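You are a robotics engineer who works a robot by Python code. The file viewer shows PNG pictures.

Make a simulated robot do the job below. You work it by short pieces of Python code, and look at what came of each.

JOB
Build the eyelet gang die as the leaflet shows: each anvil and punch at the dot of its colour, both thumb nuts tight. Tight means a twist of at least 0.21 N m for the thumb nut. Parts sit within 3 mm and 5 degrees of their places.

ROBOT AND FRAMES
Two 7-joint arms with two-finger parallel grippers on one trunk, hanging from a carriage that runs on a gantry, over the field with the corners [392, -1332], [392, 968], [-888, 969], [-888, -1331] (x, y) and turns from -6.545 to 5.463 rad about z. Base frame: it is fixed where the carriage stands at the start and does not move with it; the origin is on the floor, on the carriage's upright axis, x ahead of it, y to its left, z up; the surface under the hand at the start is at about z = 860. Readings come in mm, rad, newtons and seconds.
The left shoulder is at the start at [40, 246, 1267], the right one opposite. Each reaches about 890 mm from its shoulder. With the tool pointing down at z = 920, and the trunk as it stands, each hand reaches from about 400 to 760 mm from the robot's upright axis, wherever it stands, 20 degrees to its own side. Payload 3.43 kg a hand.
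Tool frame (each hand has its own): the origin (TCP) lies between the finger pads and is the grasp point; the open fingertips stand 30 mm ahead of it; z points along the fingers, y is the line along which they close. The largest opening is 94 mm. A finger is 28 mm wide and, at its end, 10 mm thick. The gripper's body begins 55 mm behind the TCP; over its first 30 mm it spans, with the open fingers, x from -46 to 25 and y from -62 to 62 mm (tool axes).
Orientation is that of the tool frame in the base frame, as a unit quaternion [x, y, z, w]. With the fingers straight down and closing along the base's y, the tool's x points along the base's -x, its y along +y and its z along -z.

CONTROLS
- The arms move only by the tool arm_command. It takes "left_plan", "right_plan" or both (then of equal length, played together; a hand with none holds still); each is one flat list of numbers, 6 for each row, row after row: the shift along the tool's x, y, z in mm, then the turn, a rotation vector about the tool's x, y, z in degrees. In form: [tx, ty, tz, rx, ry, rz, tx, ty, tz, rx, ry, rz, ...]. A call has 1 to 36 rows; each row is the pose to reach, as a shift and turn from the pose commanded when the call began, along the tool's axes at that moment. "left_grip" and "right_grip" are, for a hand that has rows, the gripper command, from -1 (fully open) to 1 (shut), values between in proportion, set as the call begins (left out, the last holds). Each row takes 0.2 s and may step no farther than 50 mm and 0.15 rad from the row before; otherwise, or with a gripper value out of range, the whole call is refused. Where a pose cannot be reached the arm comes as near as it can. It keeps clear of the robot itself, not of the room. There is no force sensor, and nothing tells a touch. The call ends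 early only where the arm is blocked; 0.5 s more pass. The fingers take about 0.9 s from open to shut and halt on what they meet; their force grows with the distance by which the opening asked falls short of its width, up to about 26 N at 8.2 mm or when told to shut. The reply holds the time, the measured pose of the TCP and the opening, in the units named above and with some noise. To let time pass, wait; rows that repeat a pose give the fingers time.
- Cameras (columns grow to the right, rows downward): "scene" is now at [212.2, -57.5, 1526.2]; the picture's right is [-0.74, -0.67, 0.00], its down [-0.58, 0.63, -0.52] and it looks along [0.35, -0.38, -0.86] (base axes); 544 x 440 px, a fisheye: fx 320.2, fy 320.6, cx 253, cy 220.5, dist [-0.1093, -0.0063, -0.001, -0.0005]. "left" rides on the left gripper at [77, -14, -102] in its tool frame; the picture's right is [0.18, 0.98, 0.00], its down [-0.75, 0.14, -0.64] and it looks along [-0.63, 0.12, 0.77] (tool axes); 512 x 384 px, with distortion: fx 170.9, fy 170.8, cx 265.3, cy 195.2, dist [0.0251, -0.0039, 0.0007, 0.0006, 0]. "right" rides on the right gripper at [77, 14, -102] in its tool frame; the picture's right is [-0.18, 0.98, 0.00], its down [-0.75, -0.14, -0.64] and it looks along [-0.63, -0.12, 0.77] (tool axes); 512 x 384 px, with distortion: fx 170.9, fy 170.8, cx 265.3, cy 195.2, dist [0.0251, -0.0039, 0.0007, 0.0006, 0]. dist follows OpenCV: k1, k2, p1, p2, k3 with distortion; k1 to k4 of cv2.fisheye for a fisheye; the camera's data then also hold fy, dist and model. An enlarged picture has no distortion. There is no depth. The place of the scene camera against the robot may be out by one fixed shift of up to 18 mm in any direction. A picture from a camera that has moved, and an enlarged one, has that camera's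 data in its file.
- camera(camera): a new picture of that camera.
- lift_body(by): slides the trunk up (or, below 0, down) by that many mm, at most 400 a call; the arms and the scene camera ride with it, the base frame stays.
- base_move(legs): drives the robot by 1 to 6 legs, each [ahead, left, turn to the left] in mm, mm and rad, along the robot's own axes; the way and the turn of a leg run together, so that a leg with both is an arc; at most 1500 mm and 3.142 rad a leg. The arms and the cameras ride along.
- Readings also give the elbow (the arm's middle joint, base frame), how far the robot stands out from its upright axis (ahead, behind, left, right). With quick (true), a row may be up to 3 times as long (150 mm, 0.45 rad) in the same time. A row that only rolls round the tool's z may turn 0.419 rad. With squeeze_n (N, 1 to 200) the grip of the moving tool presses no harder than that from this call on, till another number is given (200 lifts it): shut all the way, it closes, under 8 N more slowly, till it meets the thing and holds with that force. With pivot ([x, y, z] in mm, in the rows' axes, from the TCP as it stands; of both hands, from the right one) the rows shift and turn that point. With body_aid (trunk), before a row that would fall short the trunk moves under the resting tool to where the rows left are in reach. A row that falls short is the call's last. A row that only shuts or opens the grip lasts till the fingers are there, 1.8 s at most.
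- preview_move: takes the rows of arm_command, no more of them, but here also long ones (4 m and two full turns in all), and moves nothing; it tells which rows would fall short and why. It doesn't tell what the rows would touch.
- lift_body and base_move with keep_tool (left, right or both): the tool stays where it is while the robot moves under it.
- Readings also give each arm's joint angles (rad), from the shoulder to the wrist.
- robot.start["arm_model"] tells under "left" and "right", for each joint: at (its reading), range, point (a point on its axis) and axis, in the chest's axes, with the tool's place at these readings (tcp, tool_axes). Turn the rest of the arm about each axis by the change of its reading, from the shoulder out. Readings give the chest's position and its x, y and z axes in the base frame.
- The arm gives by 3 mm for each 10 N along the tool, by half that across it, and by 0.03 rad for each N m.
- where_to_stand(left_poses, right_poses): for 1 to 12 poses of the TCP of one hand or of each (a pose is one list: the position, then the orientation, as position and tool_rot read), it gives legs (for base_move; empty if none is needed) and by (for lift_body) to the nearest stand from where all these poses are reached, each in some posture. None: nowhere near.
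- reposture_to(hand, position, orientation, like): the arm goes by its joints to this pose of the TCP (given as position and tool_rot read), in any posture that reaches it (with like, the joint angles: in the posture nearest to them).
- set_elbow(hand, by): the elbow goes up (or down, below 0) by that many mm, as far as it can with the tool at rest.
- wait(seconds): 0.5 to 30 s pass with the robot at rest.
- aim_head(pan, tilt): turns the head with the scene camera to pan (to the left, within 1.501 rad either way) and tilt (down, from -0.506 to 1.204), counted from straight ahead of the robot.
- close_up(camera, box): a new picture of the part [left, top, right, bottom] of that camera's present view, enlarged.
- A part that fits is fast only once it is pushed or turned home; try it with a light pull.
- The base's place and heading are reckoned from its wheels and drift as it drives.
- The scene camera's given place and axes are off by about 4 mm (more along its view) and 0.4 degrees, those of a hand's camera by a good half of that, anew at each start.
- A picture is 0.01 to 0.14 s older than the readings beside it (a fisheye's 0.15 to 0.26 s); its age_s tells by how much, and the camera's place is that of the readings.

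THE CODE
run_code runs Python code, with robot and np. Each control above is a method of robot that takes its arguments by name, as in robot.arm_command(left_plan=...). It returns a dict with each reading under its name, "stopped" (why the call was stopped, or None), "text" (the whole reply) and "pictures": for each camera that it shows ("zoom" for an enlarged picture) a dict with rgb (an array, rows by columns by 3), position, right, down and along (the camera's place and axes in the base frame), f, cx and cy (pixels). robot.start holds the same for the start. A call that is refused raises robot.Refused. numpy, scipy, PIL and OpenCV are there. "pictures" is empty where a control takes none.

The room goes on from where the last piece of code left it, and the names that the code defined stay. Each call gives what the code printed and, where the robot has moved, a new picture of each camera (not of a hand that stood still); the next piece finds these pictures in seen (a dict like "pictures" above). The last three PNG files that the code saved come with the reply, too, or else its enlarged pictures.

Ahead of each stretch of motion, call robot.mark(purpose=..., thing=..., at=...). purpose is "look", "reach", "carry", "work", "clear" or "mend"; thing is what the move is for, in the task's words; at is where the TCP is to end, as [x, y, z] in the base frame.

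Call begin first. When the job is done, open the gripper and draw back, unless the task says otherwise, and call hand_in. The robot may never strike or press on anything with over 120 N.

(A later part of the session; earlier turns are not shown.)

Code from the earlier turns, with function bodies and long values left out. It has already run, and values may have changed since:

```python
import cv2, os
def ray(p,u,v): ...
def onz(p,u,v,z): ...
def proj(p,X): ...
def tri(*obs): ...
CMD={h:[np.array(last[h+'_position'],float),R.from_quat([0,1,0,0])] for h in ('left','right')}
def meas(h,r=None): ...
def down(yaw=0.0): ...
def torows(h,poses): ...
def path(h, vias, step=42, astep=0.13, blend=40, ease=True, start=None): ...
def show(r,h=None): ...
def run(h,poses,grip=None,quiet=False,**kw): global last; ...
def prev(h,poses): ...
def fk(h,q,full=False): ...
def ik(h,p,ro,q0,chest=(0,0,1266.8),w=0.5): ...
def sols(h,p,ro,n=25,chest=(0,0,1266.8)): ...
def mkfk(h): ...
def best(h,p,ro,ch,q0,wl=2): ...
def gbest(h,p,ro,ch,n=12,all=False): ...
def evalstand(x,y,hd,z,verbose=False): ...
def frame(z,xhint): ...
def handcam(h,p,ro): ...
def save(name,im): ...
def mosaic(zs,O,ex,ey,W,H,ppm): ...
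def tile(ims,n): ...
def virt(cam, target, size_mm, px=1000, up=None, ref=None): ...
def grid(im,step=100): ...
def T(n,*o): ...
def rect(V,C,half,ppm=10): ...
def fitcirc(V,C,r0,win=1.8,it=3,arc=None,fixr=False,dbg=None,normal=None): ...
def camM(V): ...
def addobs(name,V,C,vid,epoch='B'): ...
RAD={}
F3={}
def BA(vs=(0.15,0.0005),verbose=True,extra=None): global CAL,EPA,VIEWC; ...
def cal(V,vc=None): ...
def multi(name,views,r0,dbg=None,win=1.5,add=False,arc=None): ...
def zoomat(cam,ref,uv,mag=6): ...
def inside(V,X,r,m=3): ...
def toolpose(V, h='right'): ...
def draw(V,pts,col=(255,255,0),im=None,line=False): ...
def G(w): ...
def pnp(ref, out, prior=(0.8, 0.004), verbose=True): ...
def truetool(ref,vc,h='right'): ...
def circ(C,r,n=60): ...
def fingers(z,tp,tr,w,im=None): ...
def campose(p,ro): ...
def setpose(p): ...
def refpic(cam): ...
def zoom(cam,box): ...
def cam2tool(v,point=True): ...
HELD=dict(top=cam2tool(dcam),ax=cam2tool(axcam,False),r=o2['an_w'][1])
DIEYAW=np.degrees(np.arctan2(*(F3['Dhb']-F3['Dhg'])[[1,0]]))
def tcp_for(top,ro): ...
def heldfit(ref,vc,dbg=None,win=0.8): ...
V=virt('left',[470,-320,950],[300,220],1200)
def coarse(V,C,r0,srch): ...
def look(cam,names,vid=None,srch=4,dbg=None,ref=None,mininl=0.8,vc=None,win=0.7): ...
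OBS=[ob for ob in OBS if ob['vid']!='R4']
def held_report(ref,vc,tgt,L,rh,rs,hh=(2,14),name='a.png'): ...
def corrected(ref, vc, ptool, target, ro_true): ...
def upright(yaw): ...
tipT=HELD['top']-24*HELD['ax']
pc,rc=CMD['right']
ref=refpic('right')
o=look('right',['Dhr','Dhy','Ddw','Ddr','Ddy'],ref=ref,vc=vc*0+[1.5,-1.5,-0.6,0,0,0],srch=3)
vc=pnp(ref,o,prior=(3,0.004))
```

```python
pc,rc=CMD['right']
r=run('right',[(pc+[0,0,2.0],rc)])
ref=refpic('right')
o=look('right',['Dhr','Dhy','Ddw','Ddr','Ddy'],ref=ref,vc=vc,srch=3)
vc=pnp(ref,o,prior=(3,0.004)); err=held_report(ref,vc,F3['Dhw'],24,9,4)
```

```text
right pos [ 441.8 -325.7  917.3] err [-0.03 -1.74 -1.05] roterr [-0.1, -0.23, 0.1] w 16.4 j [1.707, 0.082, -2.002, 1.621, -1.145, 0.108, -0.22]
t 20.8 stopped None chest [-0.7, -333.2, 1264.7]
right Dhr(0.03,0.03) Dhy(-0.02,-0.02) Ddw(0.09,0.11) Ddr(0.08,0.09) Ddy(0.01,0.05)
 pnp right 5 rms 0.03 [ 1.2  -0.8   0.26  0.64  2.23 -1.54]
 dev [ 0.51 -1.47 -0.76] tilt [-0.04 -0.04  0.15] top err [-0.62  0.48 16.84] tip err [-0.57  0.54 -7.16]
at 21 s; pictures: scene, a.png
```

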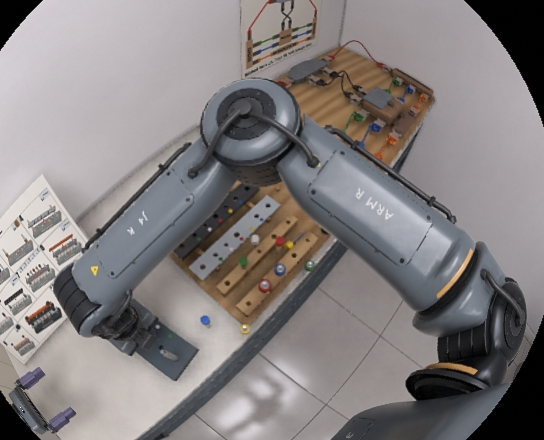

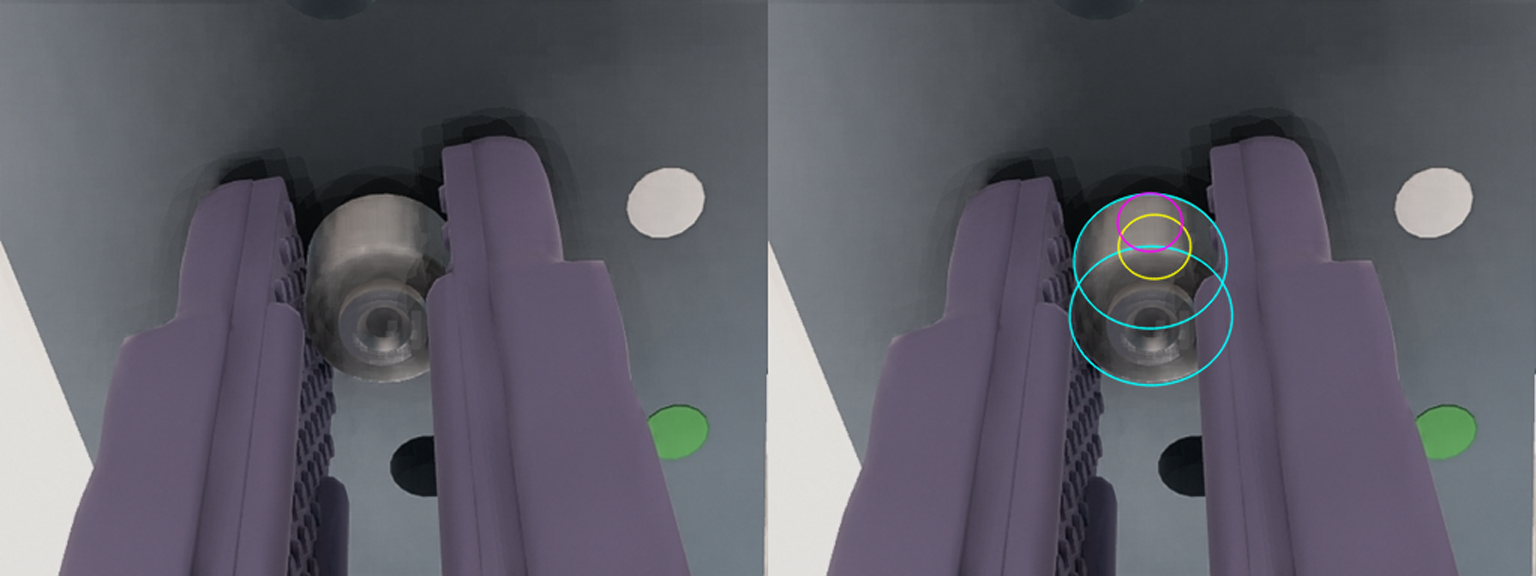

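```python
pc,rc=CMD['right']
r=run('right',[(pc+[0,0,d],rc) for d in (4,8.5)])
ref=refpic('right')
o=look('right',['Dhr','Dhy','Ddw','Ddr','Ddy'],ref=ref,vc=vc,srch=3)
vc=pnp(ref,o,prior=(3,0.004)); err=held_report(ref,vc,F3['Dhw'],24,9,4)
```

```text
right pos [ 441.3 -323.4  925.9] err [-0.53  0.56 -0.95] roterr [0.09, 0.14, 0.1] w 16.4 j [1.721, 0.089, -1.988, 1.632, -1.155, 0.122, -0.22]
t 21.6 stopped None chest [-1.2, -332.7, 1264.8]
right Dhr(0.73,-0.91) Dhy(0.61,-0.99) Ddw(0.75,-0.73) Ddr(0.69,-0.82) Ddy(0.60,-0.90)
 pnp right 5 rms 0.03 [ 0.34 -0.11  0.26  0.13  2.59 -2.91]
 dev [-0.06 -0.65 -0.28] tilt [-0.01 -0.01  0.22] top err [-1.2   1.32 25.83] tip err [-1.16  1.4   1.83]
at 22 s; pictures: scene, right, a.png
```

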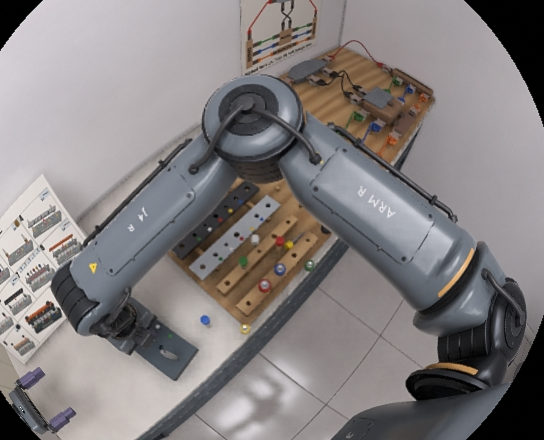

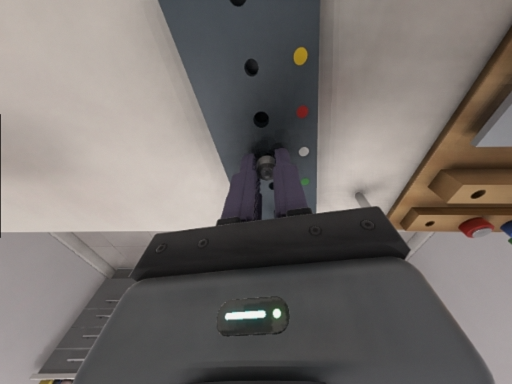

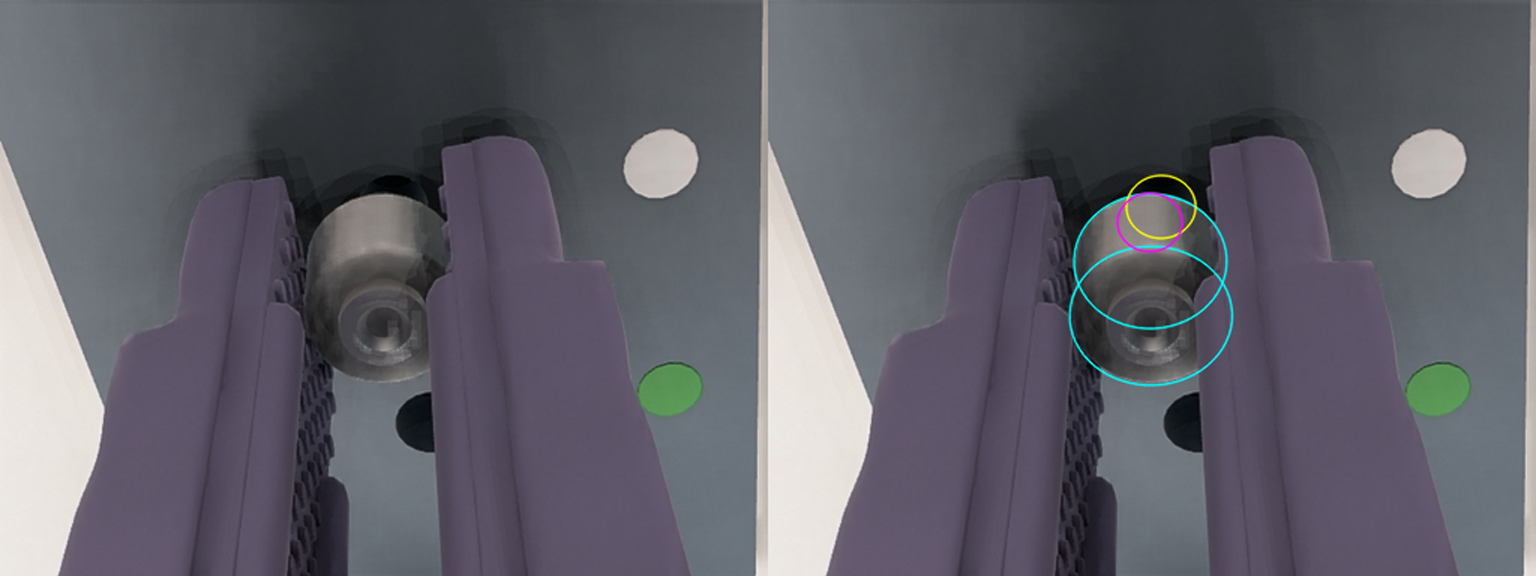

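```python
robot.mark(purpose='work',thing='white anvil',at=[443,-326,914.5])
pc,rc=corrected(ref,vc,tipT,F3['Dhw']+[0,0,0.8],upright(180+DIEYAW))
r=run('right',[(pc,rc)])
ref=refpic('right')
o=look('right',['Dhr','Dhy','Ddw','Ddr','Ddy'],ref=ref,vc=vc,srch=2)
vc=pnp(ref,o,prior=(2,0.004)); err=held_report(ref,vc,F3['Dhw'],24,9,4,name='_x.png'); os.remove('_x.png')
if np.linalg.norm(err[:2])<0.7:
    pc,rc=corrected(ref,vc,tipT,F3['Dhw']+[0,0,0],upright(180+DIEYAW))
    r=run('right',[(pc-[0,0,d],rc) for d in (2,6,11)])
    ref=refpic('right')
    o=look('right',['Dhr','Dhy','Ddw','Ddr','Ddy'],ref=ref,vc=vc,srch=3)
    vc=pnp(ref,o,prior=(3,0.004)); err=held_report(ref,vc,F3['Dhw'],24,9,4)
```

```text
right pos [ 443.6 -327.6  925.7] err [ 0.53 -2.38 -0.12] roterr [0.29, -0.08, 0.05] w 16.4 j [1.719, 0.094, -1.99, 1.628, -1.155, 0.124, -0.218]
t 22.1 stopped None chest [-1.1, -332.9, 1264.7]
right Dhr(0.34,0.13) Dhy(0.05,0.11) Ddw(0.54,0.33) Ddr(0.36,0.37) Ddy(0.12,0.39)
 pnp right 5 rms 0.03 [ 0.64  0.66 -0.47  0.8   1.06 -1.71]
 dev [-0.13 -0.76  0.72] tilt [ 0.02 -0.05  0.11] top err [-0.05 -0.11 25.8 ] tip err [-0.04 -0.1   1.8 ]
right pos [ 442.7 -325.3  914.1] err [-0.43 -0.2   1.07] roterr [-0.17, 0.07, -0.05] w 16.4 j [1.698, 0.082, -2.004, 1.609, -1.147, 0.113, -0.225]
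t 23.0 stopped None chest [-1.1, -332.8, 1264.7]
right Dhr(1.24,0.25) Dhy(0.54,0.18) Ddw(1.74,0.96) Ddr(1.15,0.90) Ddy(0.51,0.81)
 pnp right 5 rms 0.03 [ 1.11  2.58 -2.19  0.66  0.16 -1.02]
 dev [-0.52 -1.11  3.28] tilt [ 0.03 -0.04  0.05] top err [-0.39 -0.35 15.57] tip err [-0.4  -0.34 -8.43]
at 23 s; pictures: scene, right, a.png
```

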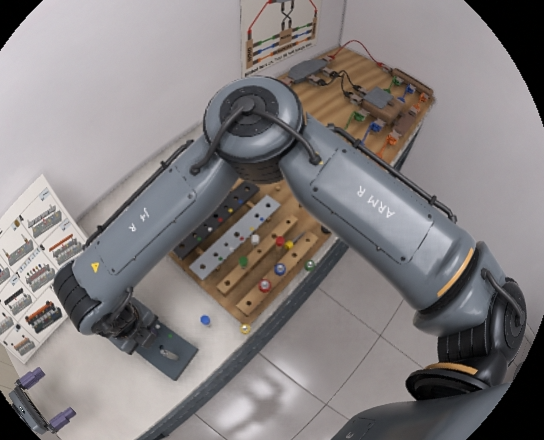

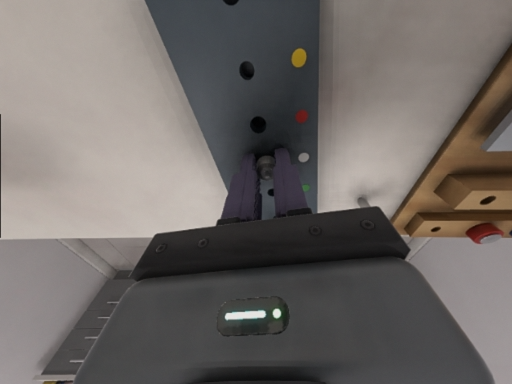

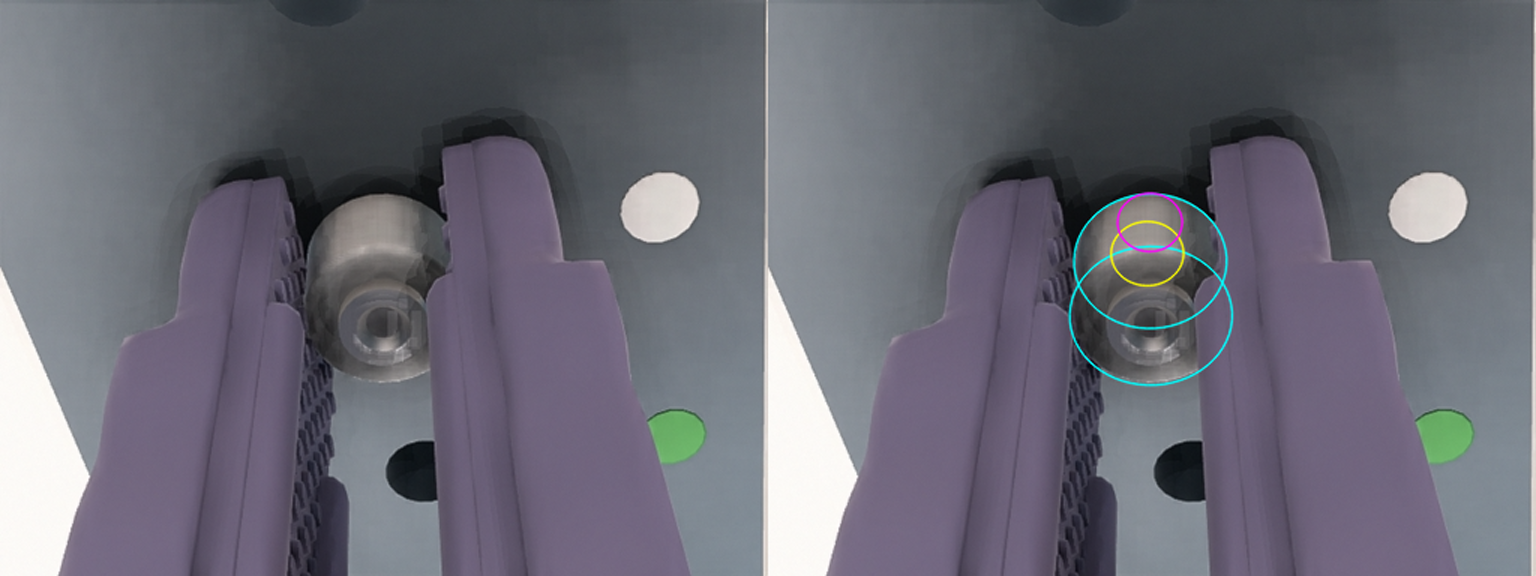

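```python
pc,rc=CMD['right']; pc=pc+[0.3,0.3,0]
r=run('right',[(pc-[0,0,d],rc) for d in (3,6,8,8)])
ref=refpic('right')
o=look('right',['Dhr','Dhy','Ddw','Ddr','Ddy'],ref=ref,vc=vc+[0,4,-5,0,0,0],srch=3)
vc=pnp(ref,o,prior=(6,0.004)); err=held_report(ref,vc,F3['Dhw'],24,9,4)
```

```text
right pos [ 442.9 -325.4  913.9] err [-0.53 -0.6   8.87] roterr [-0.05, 0.08, 0.06] w 16.4 j [1.696, 0.08, -2.002, 1.606, -1.147, 0.113, -0.227]
t 23.8 stopped None chest [-0.3, -333.3, 1263.9]
right Dhr(0.14,0.24) Dhy(0.19,0.23) Ddw(0.18,0.21) Ddr(0.18,0.20) Ddy(0.25,0.15)
 pnp right 5 rms 0.03 [ 1.13  6.39 -6.97 -1.13  1.36 -0.15]
 dev [-0.54 -1.28  9.53] tilt [-0.05  0.07  0.06] top err [-0.15 -0.24 13.82] tip err [ -0.2   -0.27 -10.18]
at 24 s; pictures: scene, a.png
```

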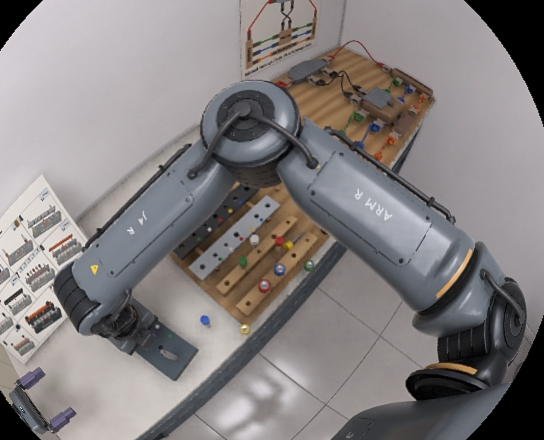

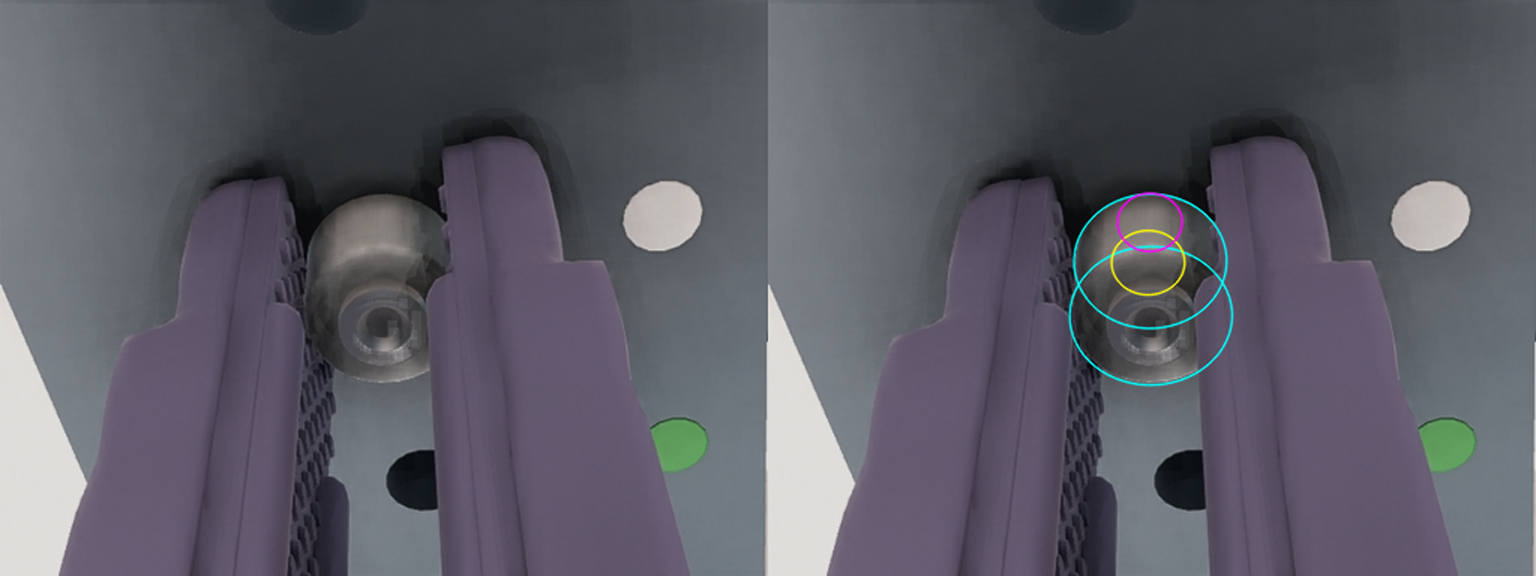

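```python
pc,rc=CMD['right']
r=run('right',[(pc+[0,0,d],rc) for d in (6,10,11.8)])
ref=refpic('right')
o=look('right',['Dhr','Dhy','Ddw','Ddr','Ddy'],ref=ref,vc=np.array([1,-1,1,0,0,0.]),srch=3)
vc=pnp(ref,o,prior=(3,0.004)); err=held_report(ref,vc,F3['Dhw'],24,9,4)
```

```text
right pos [ 442.8 -323.8  916.8] err [-0.63  1.   -0.03] roterr [-0.29, 0.18, -0.05] w 16.4 j [1.705, 0.077, -2.005, 1.604, -1.147, 0.126, -0.225]
t 24.9 stopped None chest [-0.5, -332.9, 1264.1]
right Dhr(0.75,-0.65) Dhy(0.32,-0.71) Ddw(1.19,-0.10) Ddr(0.71,-0.24) Ddy(0.29,-0.38)
 pnp right 5 rms 0.03 [ 0.21 -0.01 -0.28 -2.14  1.31  0.67]
 dev [-0.03 -0.38  0.38] tilt [-0.08  0.12  0.02] top err [ 0.34  0.65 16.46] tip err [ 0.27  0.61 -7.54]
at 25 s; pictures: scene, a.png
```

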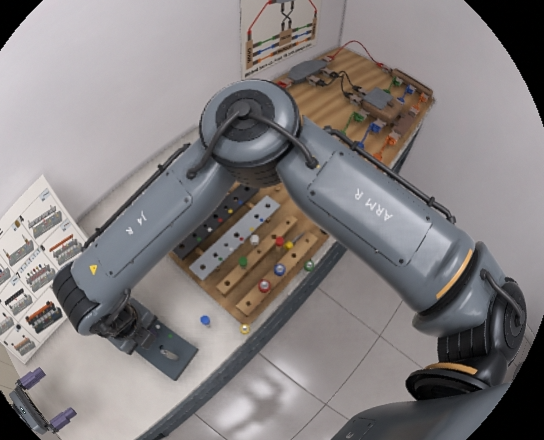

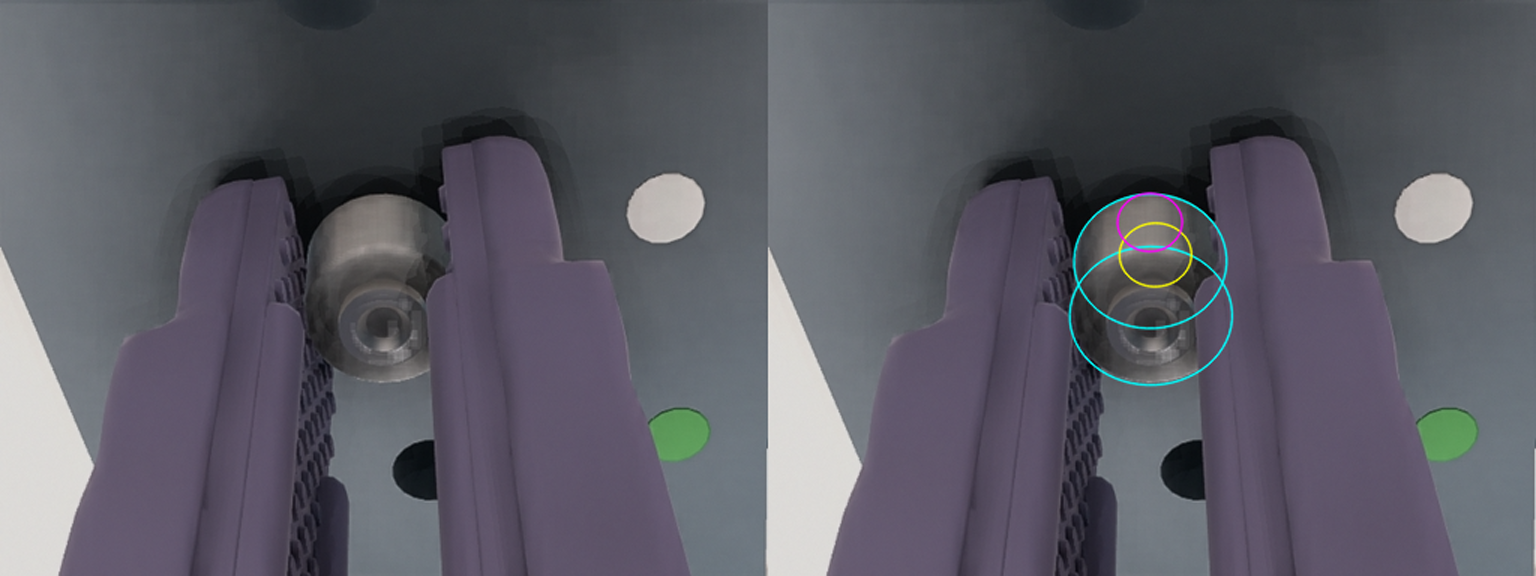

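```python
robot.mark(purpose='clear',thing='white anvil',at=CMD['right'][0].tolist())
pc,rc=CMD['right']
r=run('right',[(pc,rc)],grip=G(32))
ref=refpic('right')
o=look('right',['Dhr','Dhy','Ddr','Ddy','Dhg'],ref=ref,vc=vc,srch=2)
vc=pnp(ref,o,prior=(3,0.004))
def seatview(ref,vc,base,rh,hs,name='a.png',mag=6):
    z=cal(zoomat(ref['cam'],ref,proj(cal(ref,vc),base+[0,0,np.mean(hs)]),mag),vc); im=None
    for h in hs: im=draw(z,circ(base+[0,0,h],rh),im=im,line=True,col=(0,255,255))
    save(name,cv2.resize(np.hstack([z['rgb'],im]),None,fx=1.5,fy=1.5,interpolation=cv2.INTER_CUBIC)); return z
z=seatview(ref,vc,F3['Dhw'],9,(0,12))
for h in (14,15.5): print(h,fitcirc(z,F3['Dhw']+[0,0,h],4.85,win=1.0)[0]-F3['Dhw'])
```

```text
right pos [ 442.8 -323.8  917.1] err [-0.63  1.    0.27] roterr [0.07, -0.02, -0.05] w 32.5 j [1.705, 0.08, -2.004, 1.611, -1.145, 0.117, -0.222]
t 25.6 stopped None chest [-1.1, -332.8, 1264.7]
right Dhr(0.05,-0.35) Dhy(-0.14,-0.36) Ddr(0.02,-0.14) Ddy(-0.14,-0.18) Dhg(0.32,-0.28)
 pnp right 5 rms 0.01 [ 0.08  0.57 -0.89 -0.33  0.25  0.01]
14 [-0.3   0.39 14.  ]
15.5 [ 0.66  0.4  15.5 ]
at 26 s; pictures: scene, right, a.png
```

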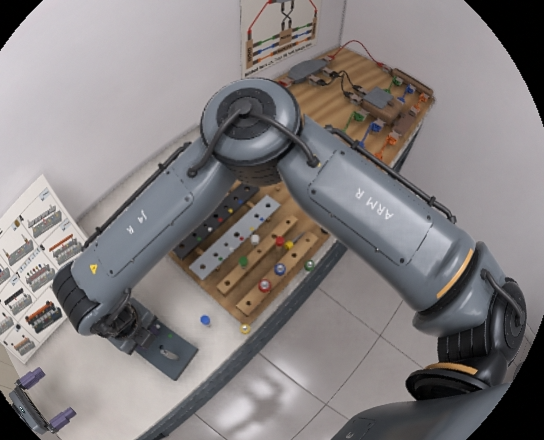

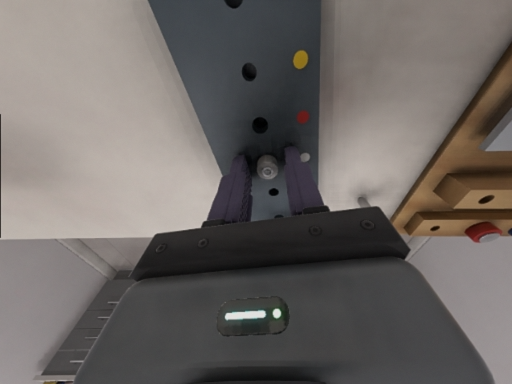

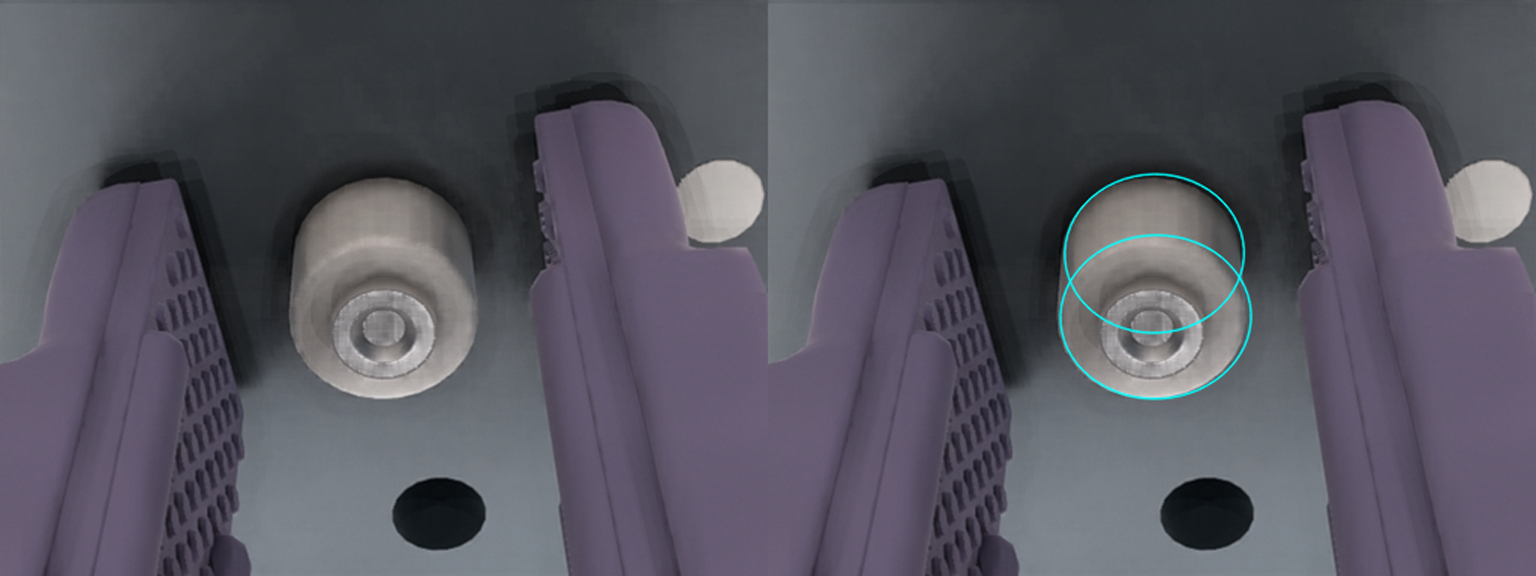

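```python
def travel(to,ro,zc=1000,slow=14,lift=0,blend=40,h='right',step=42):
    p0,r0=CMD[h]; to=np.array(to,float); pl=[]; st=(p0,r0)
    if lift:
        pl=path(h,[(p0+[0,0,lift],r0)],step=max(8,lift/2+.1),ease=False); st=pl[-1]
    pl+=path(h,[(np.r_[p0[:2],max(zc,st[0][2]+1)],r0),(np.r_[to[:2],max(zc,to[2]+slow+1)],ro),(to+[0,0,slow],ro)],start=st,blend=blend,step=step)
    if slow: pl+=[(to+[0,0,slow*0.3],ro),(to,ro)]
    return pl
def go(pl,grip=None,h='right',**kw):
    t=robot.preview_move(**{h+'_plan':torows(h,pl)})['text']
    if 'every row' not in t: print('PREVIEW',len(pl),t); raise RuntimeError('not in reach')
    return run(h,pl,grip=grip,**kw)
def locate(feats,srch=4,vc=None,prior=(3,0.004),vid=None,cam='right',dbg=None):
    ref=refpic(cam); o=look(cam,feats,ref=ref,vc=vc,srch=srch,vid=vid,dbg=dbg); vc=pnp(ref,o,prior=prior)
    if cam=='right':
        tp,tr=truetool(ref,vc); print(' tool',tp,'dev',tp-CMD['right'][0],'tilt',(tr*CMD['right'][1].inv()).as_rotvec(degrees=True))
    return ref,vc
for n in ('an_w',): F3.pop(n,None)
gp=F3['an_b']+[0,0,19]
robot.mark(purpose='reach',thing='blue anvil',at=gp.tolist())
r=go(travel(gp,down(180)),grip=G(40))
ref,vc=locate(['Ra1','Ra4','Rp1','Rp3','Rp4','Rp5','an_r','an_g','an_b'],vid='R5')
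lref,lvc=locate(['Dhg','Dhr','Dhb','Ddg','Ddy','Ddb','Ddr','Kh1','Gh1'],cam='left')
z=seatview(lref,lvc,F3['Dhw'],9,(0,12))
```

```text
right pos [ 346.7 -632.7  912.5] err [-1.17 -1.32  0.08] roterr [0.11, -0.0, 0.23] w 40.5 j [1.81, 1.061, -2.18, 2.227, -1.176, -0.143, -0.476]
t 29.1 stopped None chest [-1.0, -332.8, 1264.4]
right Ra1(2.39,-1.83) Ra4(1.41,-0.10)! Rp1(1.62,-2.14) Rp3(1.05,-0.70) Rp4(0.94,-0.39) Rp5(0.70,0.03) an_r(2.20,-1.18)! an_g(1.76,-0.16)! an_b(1.83,-0.49)
 pnp right 6 rms 0.06 [-0.1   1.32 -0.4  -2.41  0.16 -5.34]
 tool [ 346.91 -631.09  913.76] dev [-0.95  0.29  1.34] tilt [0.21 0.1  0.24]
left Dhg(1.10,0.35) Dhr(1.08,0.27) Dhb(1.07,0.21) Ddg(1.12,0.15) Ddy(1.06,0.17) Ddb(1.12,0.02) Ddr(1.16,0.39) Kh1(1.40,-0.09) Gh1(1.31,0.18)
 pnp left 9 rms 0.06 [ 0.33 -0.25 -0.06 -0.89  1.9   0.31]
at 29 s; pictures: scene, right, a.png
```

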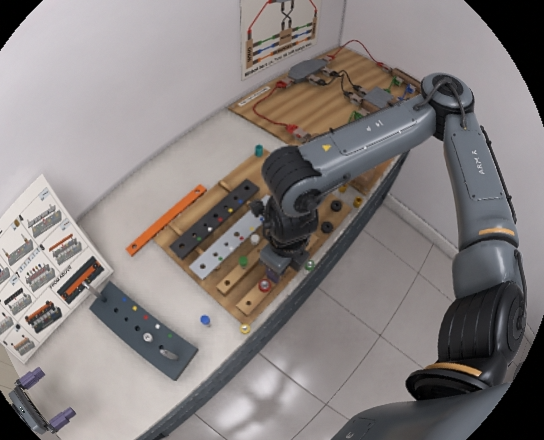

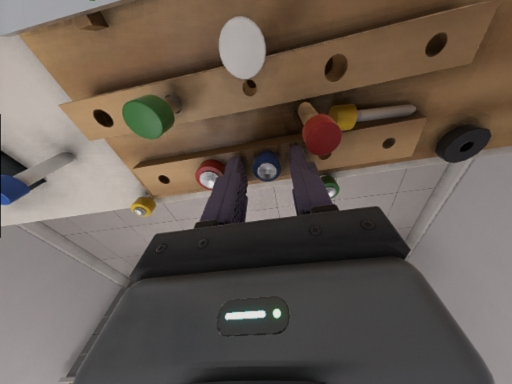

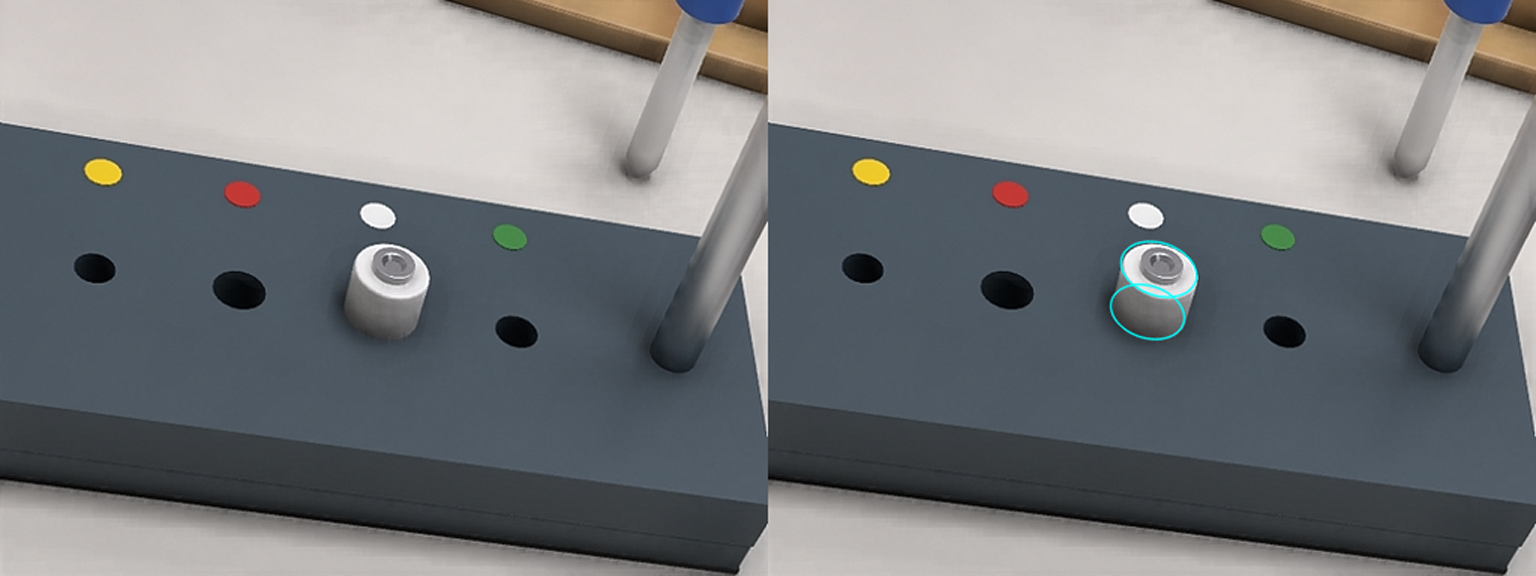

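```python
def grasp_at(ref,vc,point,ptool,ro,rows=3,grip=1,**kw):
    pc,rc=corrected(ref,vc,np.array(ptool,float),point,ro)
    return run('right',[(pc,rc)]*rows,grip=grip,**kw)
def measure_held(ref,vc,name,rad=None,arc=None,fixr=False,srch=1.5,dbg=None):
    global HELD
    tp,tr=truetool(ref,vc); X=F3[name]; rad=rad or RAD[name]
    z=cal(zoomat('right',ref,proj(cal(ref,vc),X),4.5),vc)
    C,r_,inl=fitcirc(z,coarse(z,X,rad,srch),rad,win=0.6,dbg=dbg,arc=arc,fixr=fixr)
    HELD=dict(top=tr.inv().apply(C-tp),ax=tr.inv().apply([0,0,1.]),r=r_); print(' held',HELD['top'],'moved',C-X,'r %.2f inl %.2f'%(r_,inl))
    return z,C
def forget(n):
    F3.pop(n,None); OBS[:]=[o for o in OBS if o['f']!=n]
r=grasp_at(ref,vc,F3['an_b'],[0,0,19.5],down(180))
ref,vc=locate(['Ra1','Rp1','Rp3','Rp4','Rp5','Gdr'],vc=vc,srch=2.5)
dbg=[]; z,C=measure_held(ref,vc,'an_b',dbg=dbg); save('b.png',dbg[0])
ro=upright(180+DIEYAW); hov=tcp_for(F3['Dhb']+[0,0,24+2],ro)
robot.mark(purpose='carry',thing='blue anvil',at=(hov-[0,0,12]).tolist())
r=go(travel(hov,ro,lift=14)); forget('an_b')
ref,vc=locate(['Ddb','Ddy','Dhy','Dhr','Oh1','Kh1','Gh1','Rp1'])
err=held_report(ref,vc,F3['Dhb'],24,12,5.5)
```

```text
right pos [ 347.9 -630.7  911.6] err [-0.92  0.97  0.01] roterr [0.21, -0.13, -0.1] w 22.6 j [1.808, 1.056, -2.18, 2.224, -1.176, -0.15, -0.466]
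t 29.8 stopped None chest [-0.9, -332.6, 1264.5]
Gdr not in view
right Ra1(-1.74,-0.52) Rp1(-1.53,-0.49) Rp3(-1.14,-0.50) Rp4(-0.79,-0.67) Rp5(-0.55,-0.51)
 pnp right 5 rms 0.07 [-0.82  0.93 -0.73  0.64 -2.56 -1.45]
 tool [ 348.86 -630.5   912.68] dev [0.04 1.17 1.09] tilt [ 0.16 -0.07 -0.03]
 held [-0.96  0.07 19.26] moved [0.09 0.79 0.  ] r 7.89 inl 0.96
right pos [ 544.  -308.3  926.2] err [-0.23 -0.38 -0.61] roterr [0.38, 0.09, -0.05] w 22.6 j [1.684, -0.087, -2.063, 1.112, -1.157, 0.318, -0.513]
t 33.8 stopped None chest [-0.6, -333.0, 1264.7]
Oh1 not in view
Kh1 not in view
right Ddb(0.46,0.15) Ddy(0.46,0.50)! Dhy(0.73,0.01) Dhr(0.98,0.18) Gh1(0.07,0.29) Rp1(0.20,0.49)
 pnp right 5 rms 0.04 [ 0.36  0.5  -0.52 -0.83 -1.67 -2.89]
 tool [ 544.09 -308.05  927.59] dev [-0.14 -0.13  0.78] tilt [0.18 0.05 0.07]
 dev [-0.14 -0.13  0.78] tilt [0.18 0.05 0.07] top err [-0.15 -0.07 26.78] tip err [-0.17  0.    2.78]
at 34 s; pictures: scene, right, b.png, a.png
```

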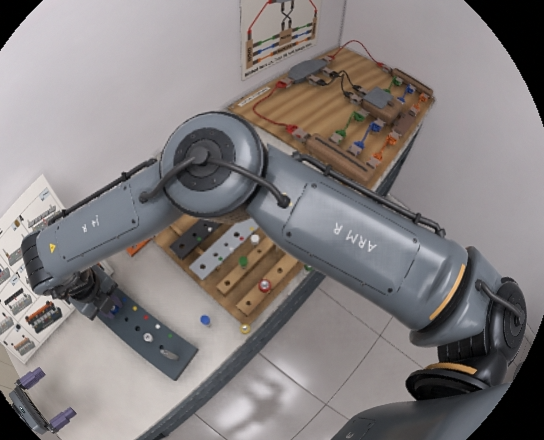

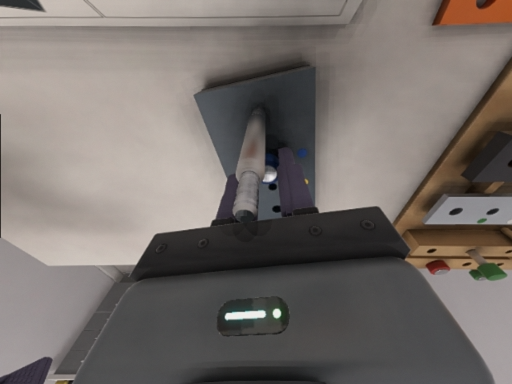

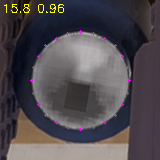

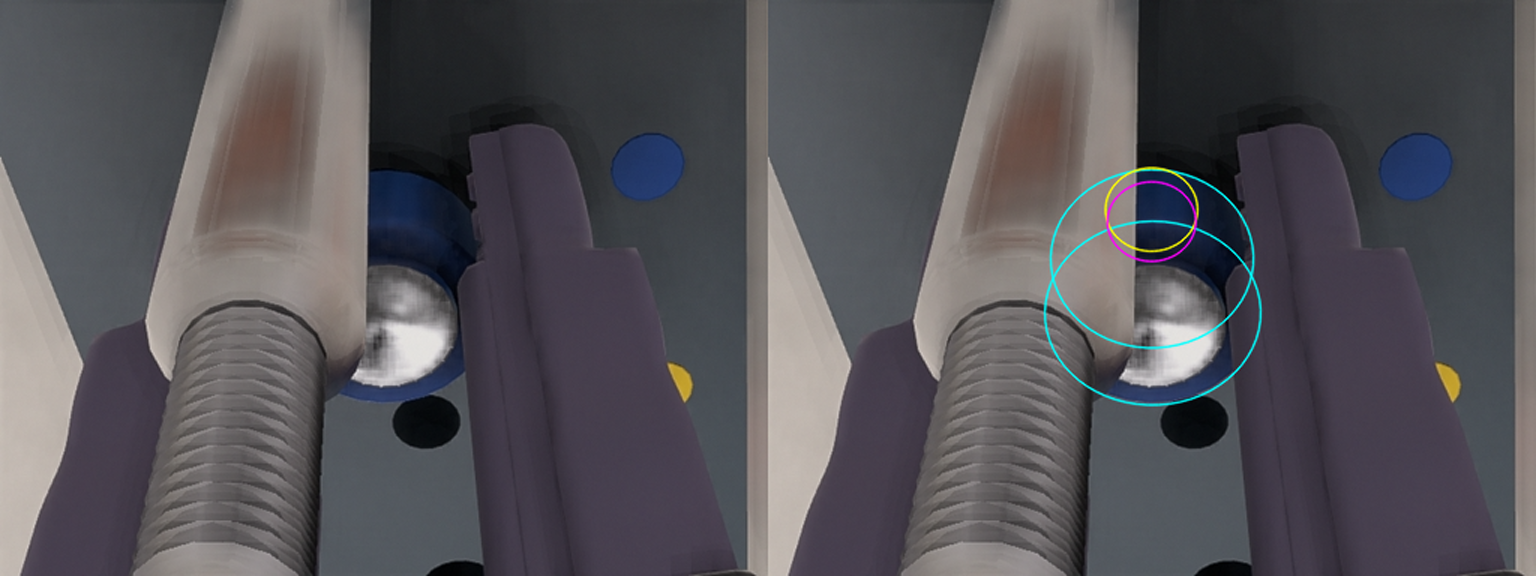

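```python
def insert(ref,vc,L,hole,ro,depths):
    pc,rc=corrected(ref,vc,HELD['top']-L*HELD['ax'],hole,ro)
    return run('right',[(pc-[0,0,d],rc) for d in depths])
r=insert(ref,vc,24,F3['Dhb'],ro,(0.5,4,8.5,12.2))
ref,vc=locate(['Ddb','Dhy','Gh1','Rp1','Ra1'],vc=vc)
err=held_report(ref,vc,F3['Dhb'],24,12,5.5)
```

```text
right pos [ 544.2 -306.   914.1] err [-0.16  1.78  2.27] roterr [0.23, -0.01, 0.13] w 22.6 j [1.662, -0.096, -2.077, 1.093, -1.143, 0.305, -0.518]
t 34.8 stopped None chest [-0.7, -332.8, 1264.8]
right Ddb(0.88,0.88) Dhy(1.42,0.37) Gh1(1.90,4.05) Rp1(3.06,4.25) Ra1(4.68,-3.99)!
 pnp right 4 rms 0.04 [ 0.48  2.07 -2.44  1.79 -0.46 -3.26]
 tool [ 544.51 -308.17  914.88] dev [ 0.15 -0.39  3.06] tilt [ 0.14 -0.1   0.13]
 dev [ 0.15 -0.39  3.06] tilt [ 0.14 -0.1   0.13] top err [ 0.33 -0.27 14.08] tip err [ 0.4  -0.29 -9.92]
at 35 s; pictures: scene, right, a.png
```

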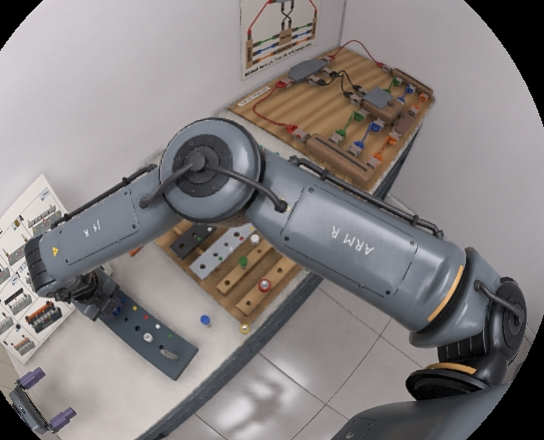

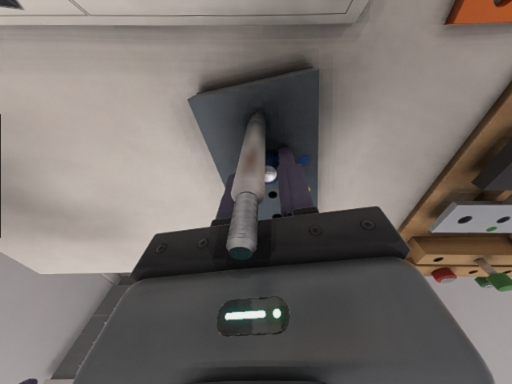

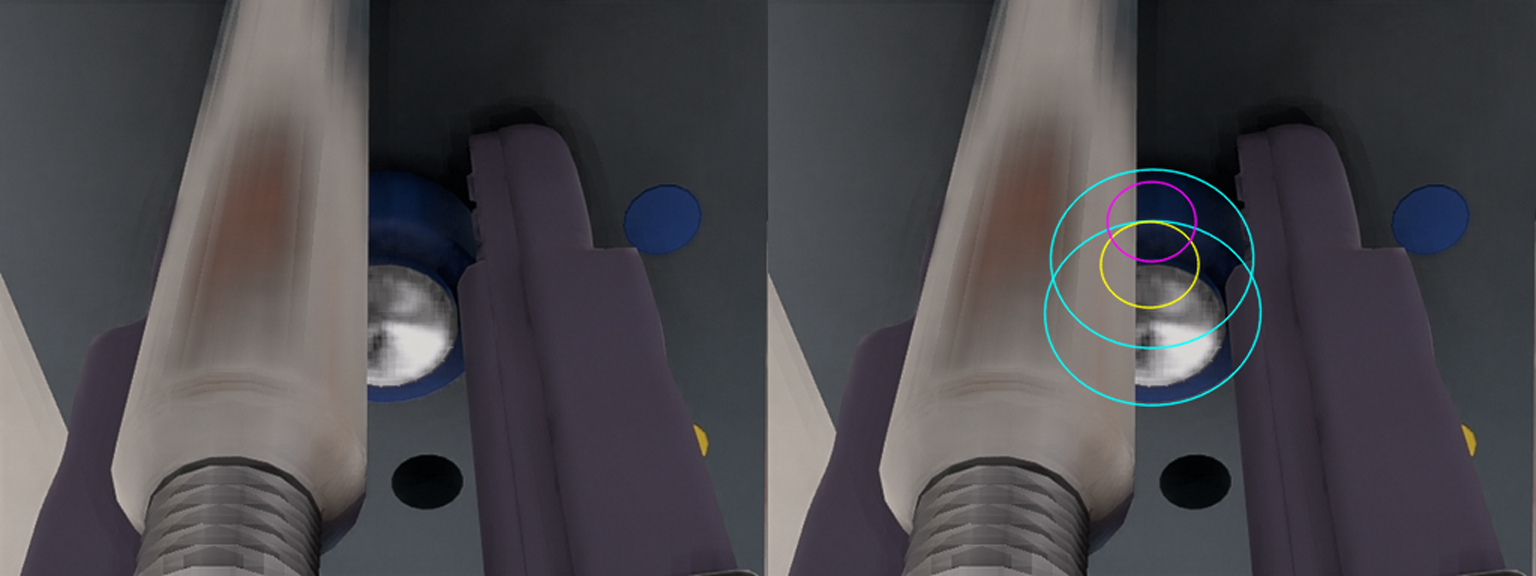

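```python
def release(w,thing,up=0):
    pc,rc=CMD['right']
    robot.mark(purpose='clear',thing=thing,at=(pc+[0,0,up]).tolist())
    return run('right',[(pc+[0,0,up],rc)],grip=G(w),quiet=True)
r=release(42,'blue anvil'); print(r['right_width'])
gp=F3['an_r']+[0,0,18.5]
robot.mark(purpose='reach',thing='red anvil',at=gp.tolist())
r=go(travel(gp,down(180)))
ref,vc=locate(['Ra1','Ra4','Rp1','Rp3','Rp4','Rp5','an_y','an_r'])
tp,tr=truetool(ref,vc); e=F3['an_r']+[0,0,19.5]-tp; print(e)
assert np.linalg.norm(e)<4
r=grasp_at(ref,vc,F3['an_r'],[0,0,19.5],down(180))
ref,vc=locate(['Ra1','Ra4','Rp1','Rp3','Rp4','Rp5','an_y'],vc=vc,srch=3)
dbg=[]; z,C=measure_held(ref,vc,'an_r',dbg=dbg); save('b.png',dbg[0])
```

```text
41.5
right pos [ 347.7 -582.   913.1] err [-0.2  -0.51  1.09] roterr [-0.23, -0.23, 0.0] w 42.4 j [1.817, 0.885, -2.194, 2.246, -1.134, -0.14, -0.293]
t 39.0 stopped None chest [-1.1, -333.2, 1263.5]
Rp5 not in view
right Ra1(1.63,-0.44) Ra4(1.36,1.66) Rp1(0.82,-0.66) Rp3(0.66,0.90) Rp4(0.63,1.77) an_y(2.18,-1.01) an_r(1.74,0.21)
 pnp right 7 rms 0.03 [ 0.36  1.65 -1.17  0.75  1.33 -1.14]
 tool [ 347.38 -581.92  913.9 ] dev [-0.52 -0.43  1.89] tilt [-0.02 -0.04  0.1 ]
[ 0.52  0.43 -0.89]
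right pos [ 348.4 -580.9  912.3] err [-0.02  0.16  1.19] roterr [-0.25, -0.27, 0.1] w 24.6 j [1.813, 0.88, -2.194, 2.241, -1.133, -0.14, -0.293]
t 40.1 stopped None chest [-1.0, -333.2, 1263.5]
Rp5 not in view
right Ra1(-0.32,-0.27) Ra4(-0.65,-0.72) Rp1(-0.18,-0.37) Rp3(-0.35,-0.71) Rp4(-0.38,-0.77) an_y(-0.39,0.06)
 pnp right 6 rms 0.04 [-0.29  1.42 -0.89  1.6   2.68 -2.52]
 tool [ 348.07 -581.03  912.59] dev [-0.35  0.03  1.48] tilt [-0.04 -0.09  0.21]
 held [-0.08  0.12 19.08] moved [0.11 0.33 0.  ] r 8.87 inl 0.96
at 40 s; pictures: scene, right, b.png
```

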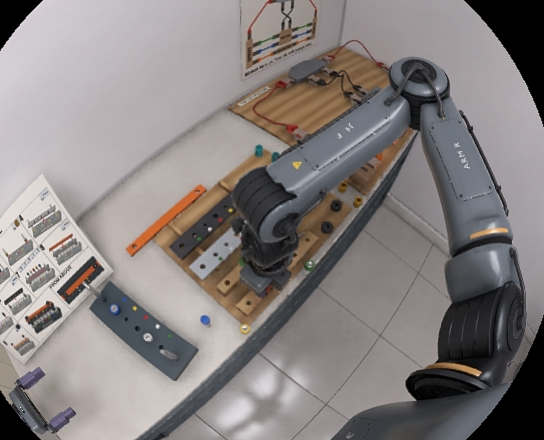

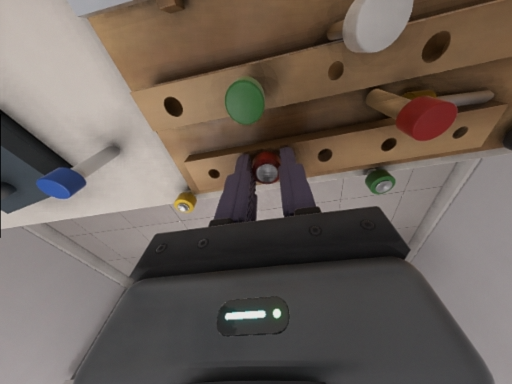

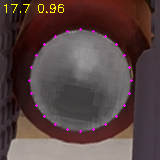

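```python
cV=cal(V,lvc); o_,d_=ray(cV,324,173); tp0=np.array([444.8,-327.95,926.7]); r0=down(190)
ol=r0.inv().apply(o_-tp0); dl=r0.inv().apply(d_)
for y in (-15,0,14,35): print(y,ol+dl*(y-ol[1])/dl[1])
ro=upright(180+DIEYAW); hov=tcp_for(F3['Dhr']+[0,0,24+1.5],ro)
robot.mark(purpose='carry',thing='red anvil',at=(hov-[0,0,11.5]).tolist())
r=go(travel(hov,ro,lift=14)); forget('an_r')
ref,vc=locate(['Ddb','Ddy','Ddr','Dhy','Gh1','Rp1','Ra1'])
err=held_report(ref,vc,F3['Dhr'],24,13,6)
V2=virt('left',[540,-310,985],[200,130],900); save('c.png',V2['rgb'])
```

```text
-15 [  85.33  -15.   -101.6 ]
0 [ 86.53   0.   -96.02]
14 [ 87.66  14.   -90.81]
35 [ 89.35  35.   -82.99]
right pos [ 475.7 -321.   924.5] err [-0.79 -1.14 -1.63] roterr [-0.1, 0.04, 0.06] w 24.6 j [1.735, 0.035, -2.04, 1.485, -1.122, 0.199, -0.293]
t 43.6 stopped None chest [-1.1, -333.2, 1263.8]
right Ddb(0.09,0.55) Ddy(0.13,0.53) Ddr(0.23,0.59) Dhy(0.06,0.51) Gh1(0.22,1.03) Rp1(0.35,1.03) Ra1(0.64,1.20)
 pnp right 7 rms 0.04 [ 0.44  0.09 -0.15 -0.64  0.5   0.17]
 tool [ 476.45 -320.36  926.36] dev [-0.04 -0.5   0.23] tilt [-0.03  0.04  0.01]
 dev [-0.04 -0.5   0.23] tilt [-0.03  0.04  0.01] top err [-0.05 -0.51 25.73] tip err [-0.07 -0.52  1.73]
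at 44 s; pictures: scene, right, a.png, c.png
```

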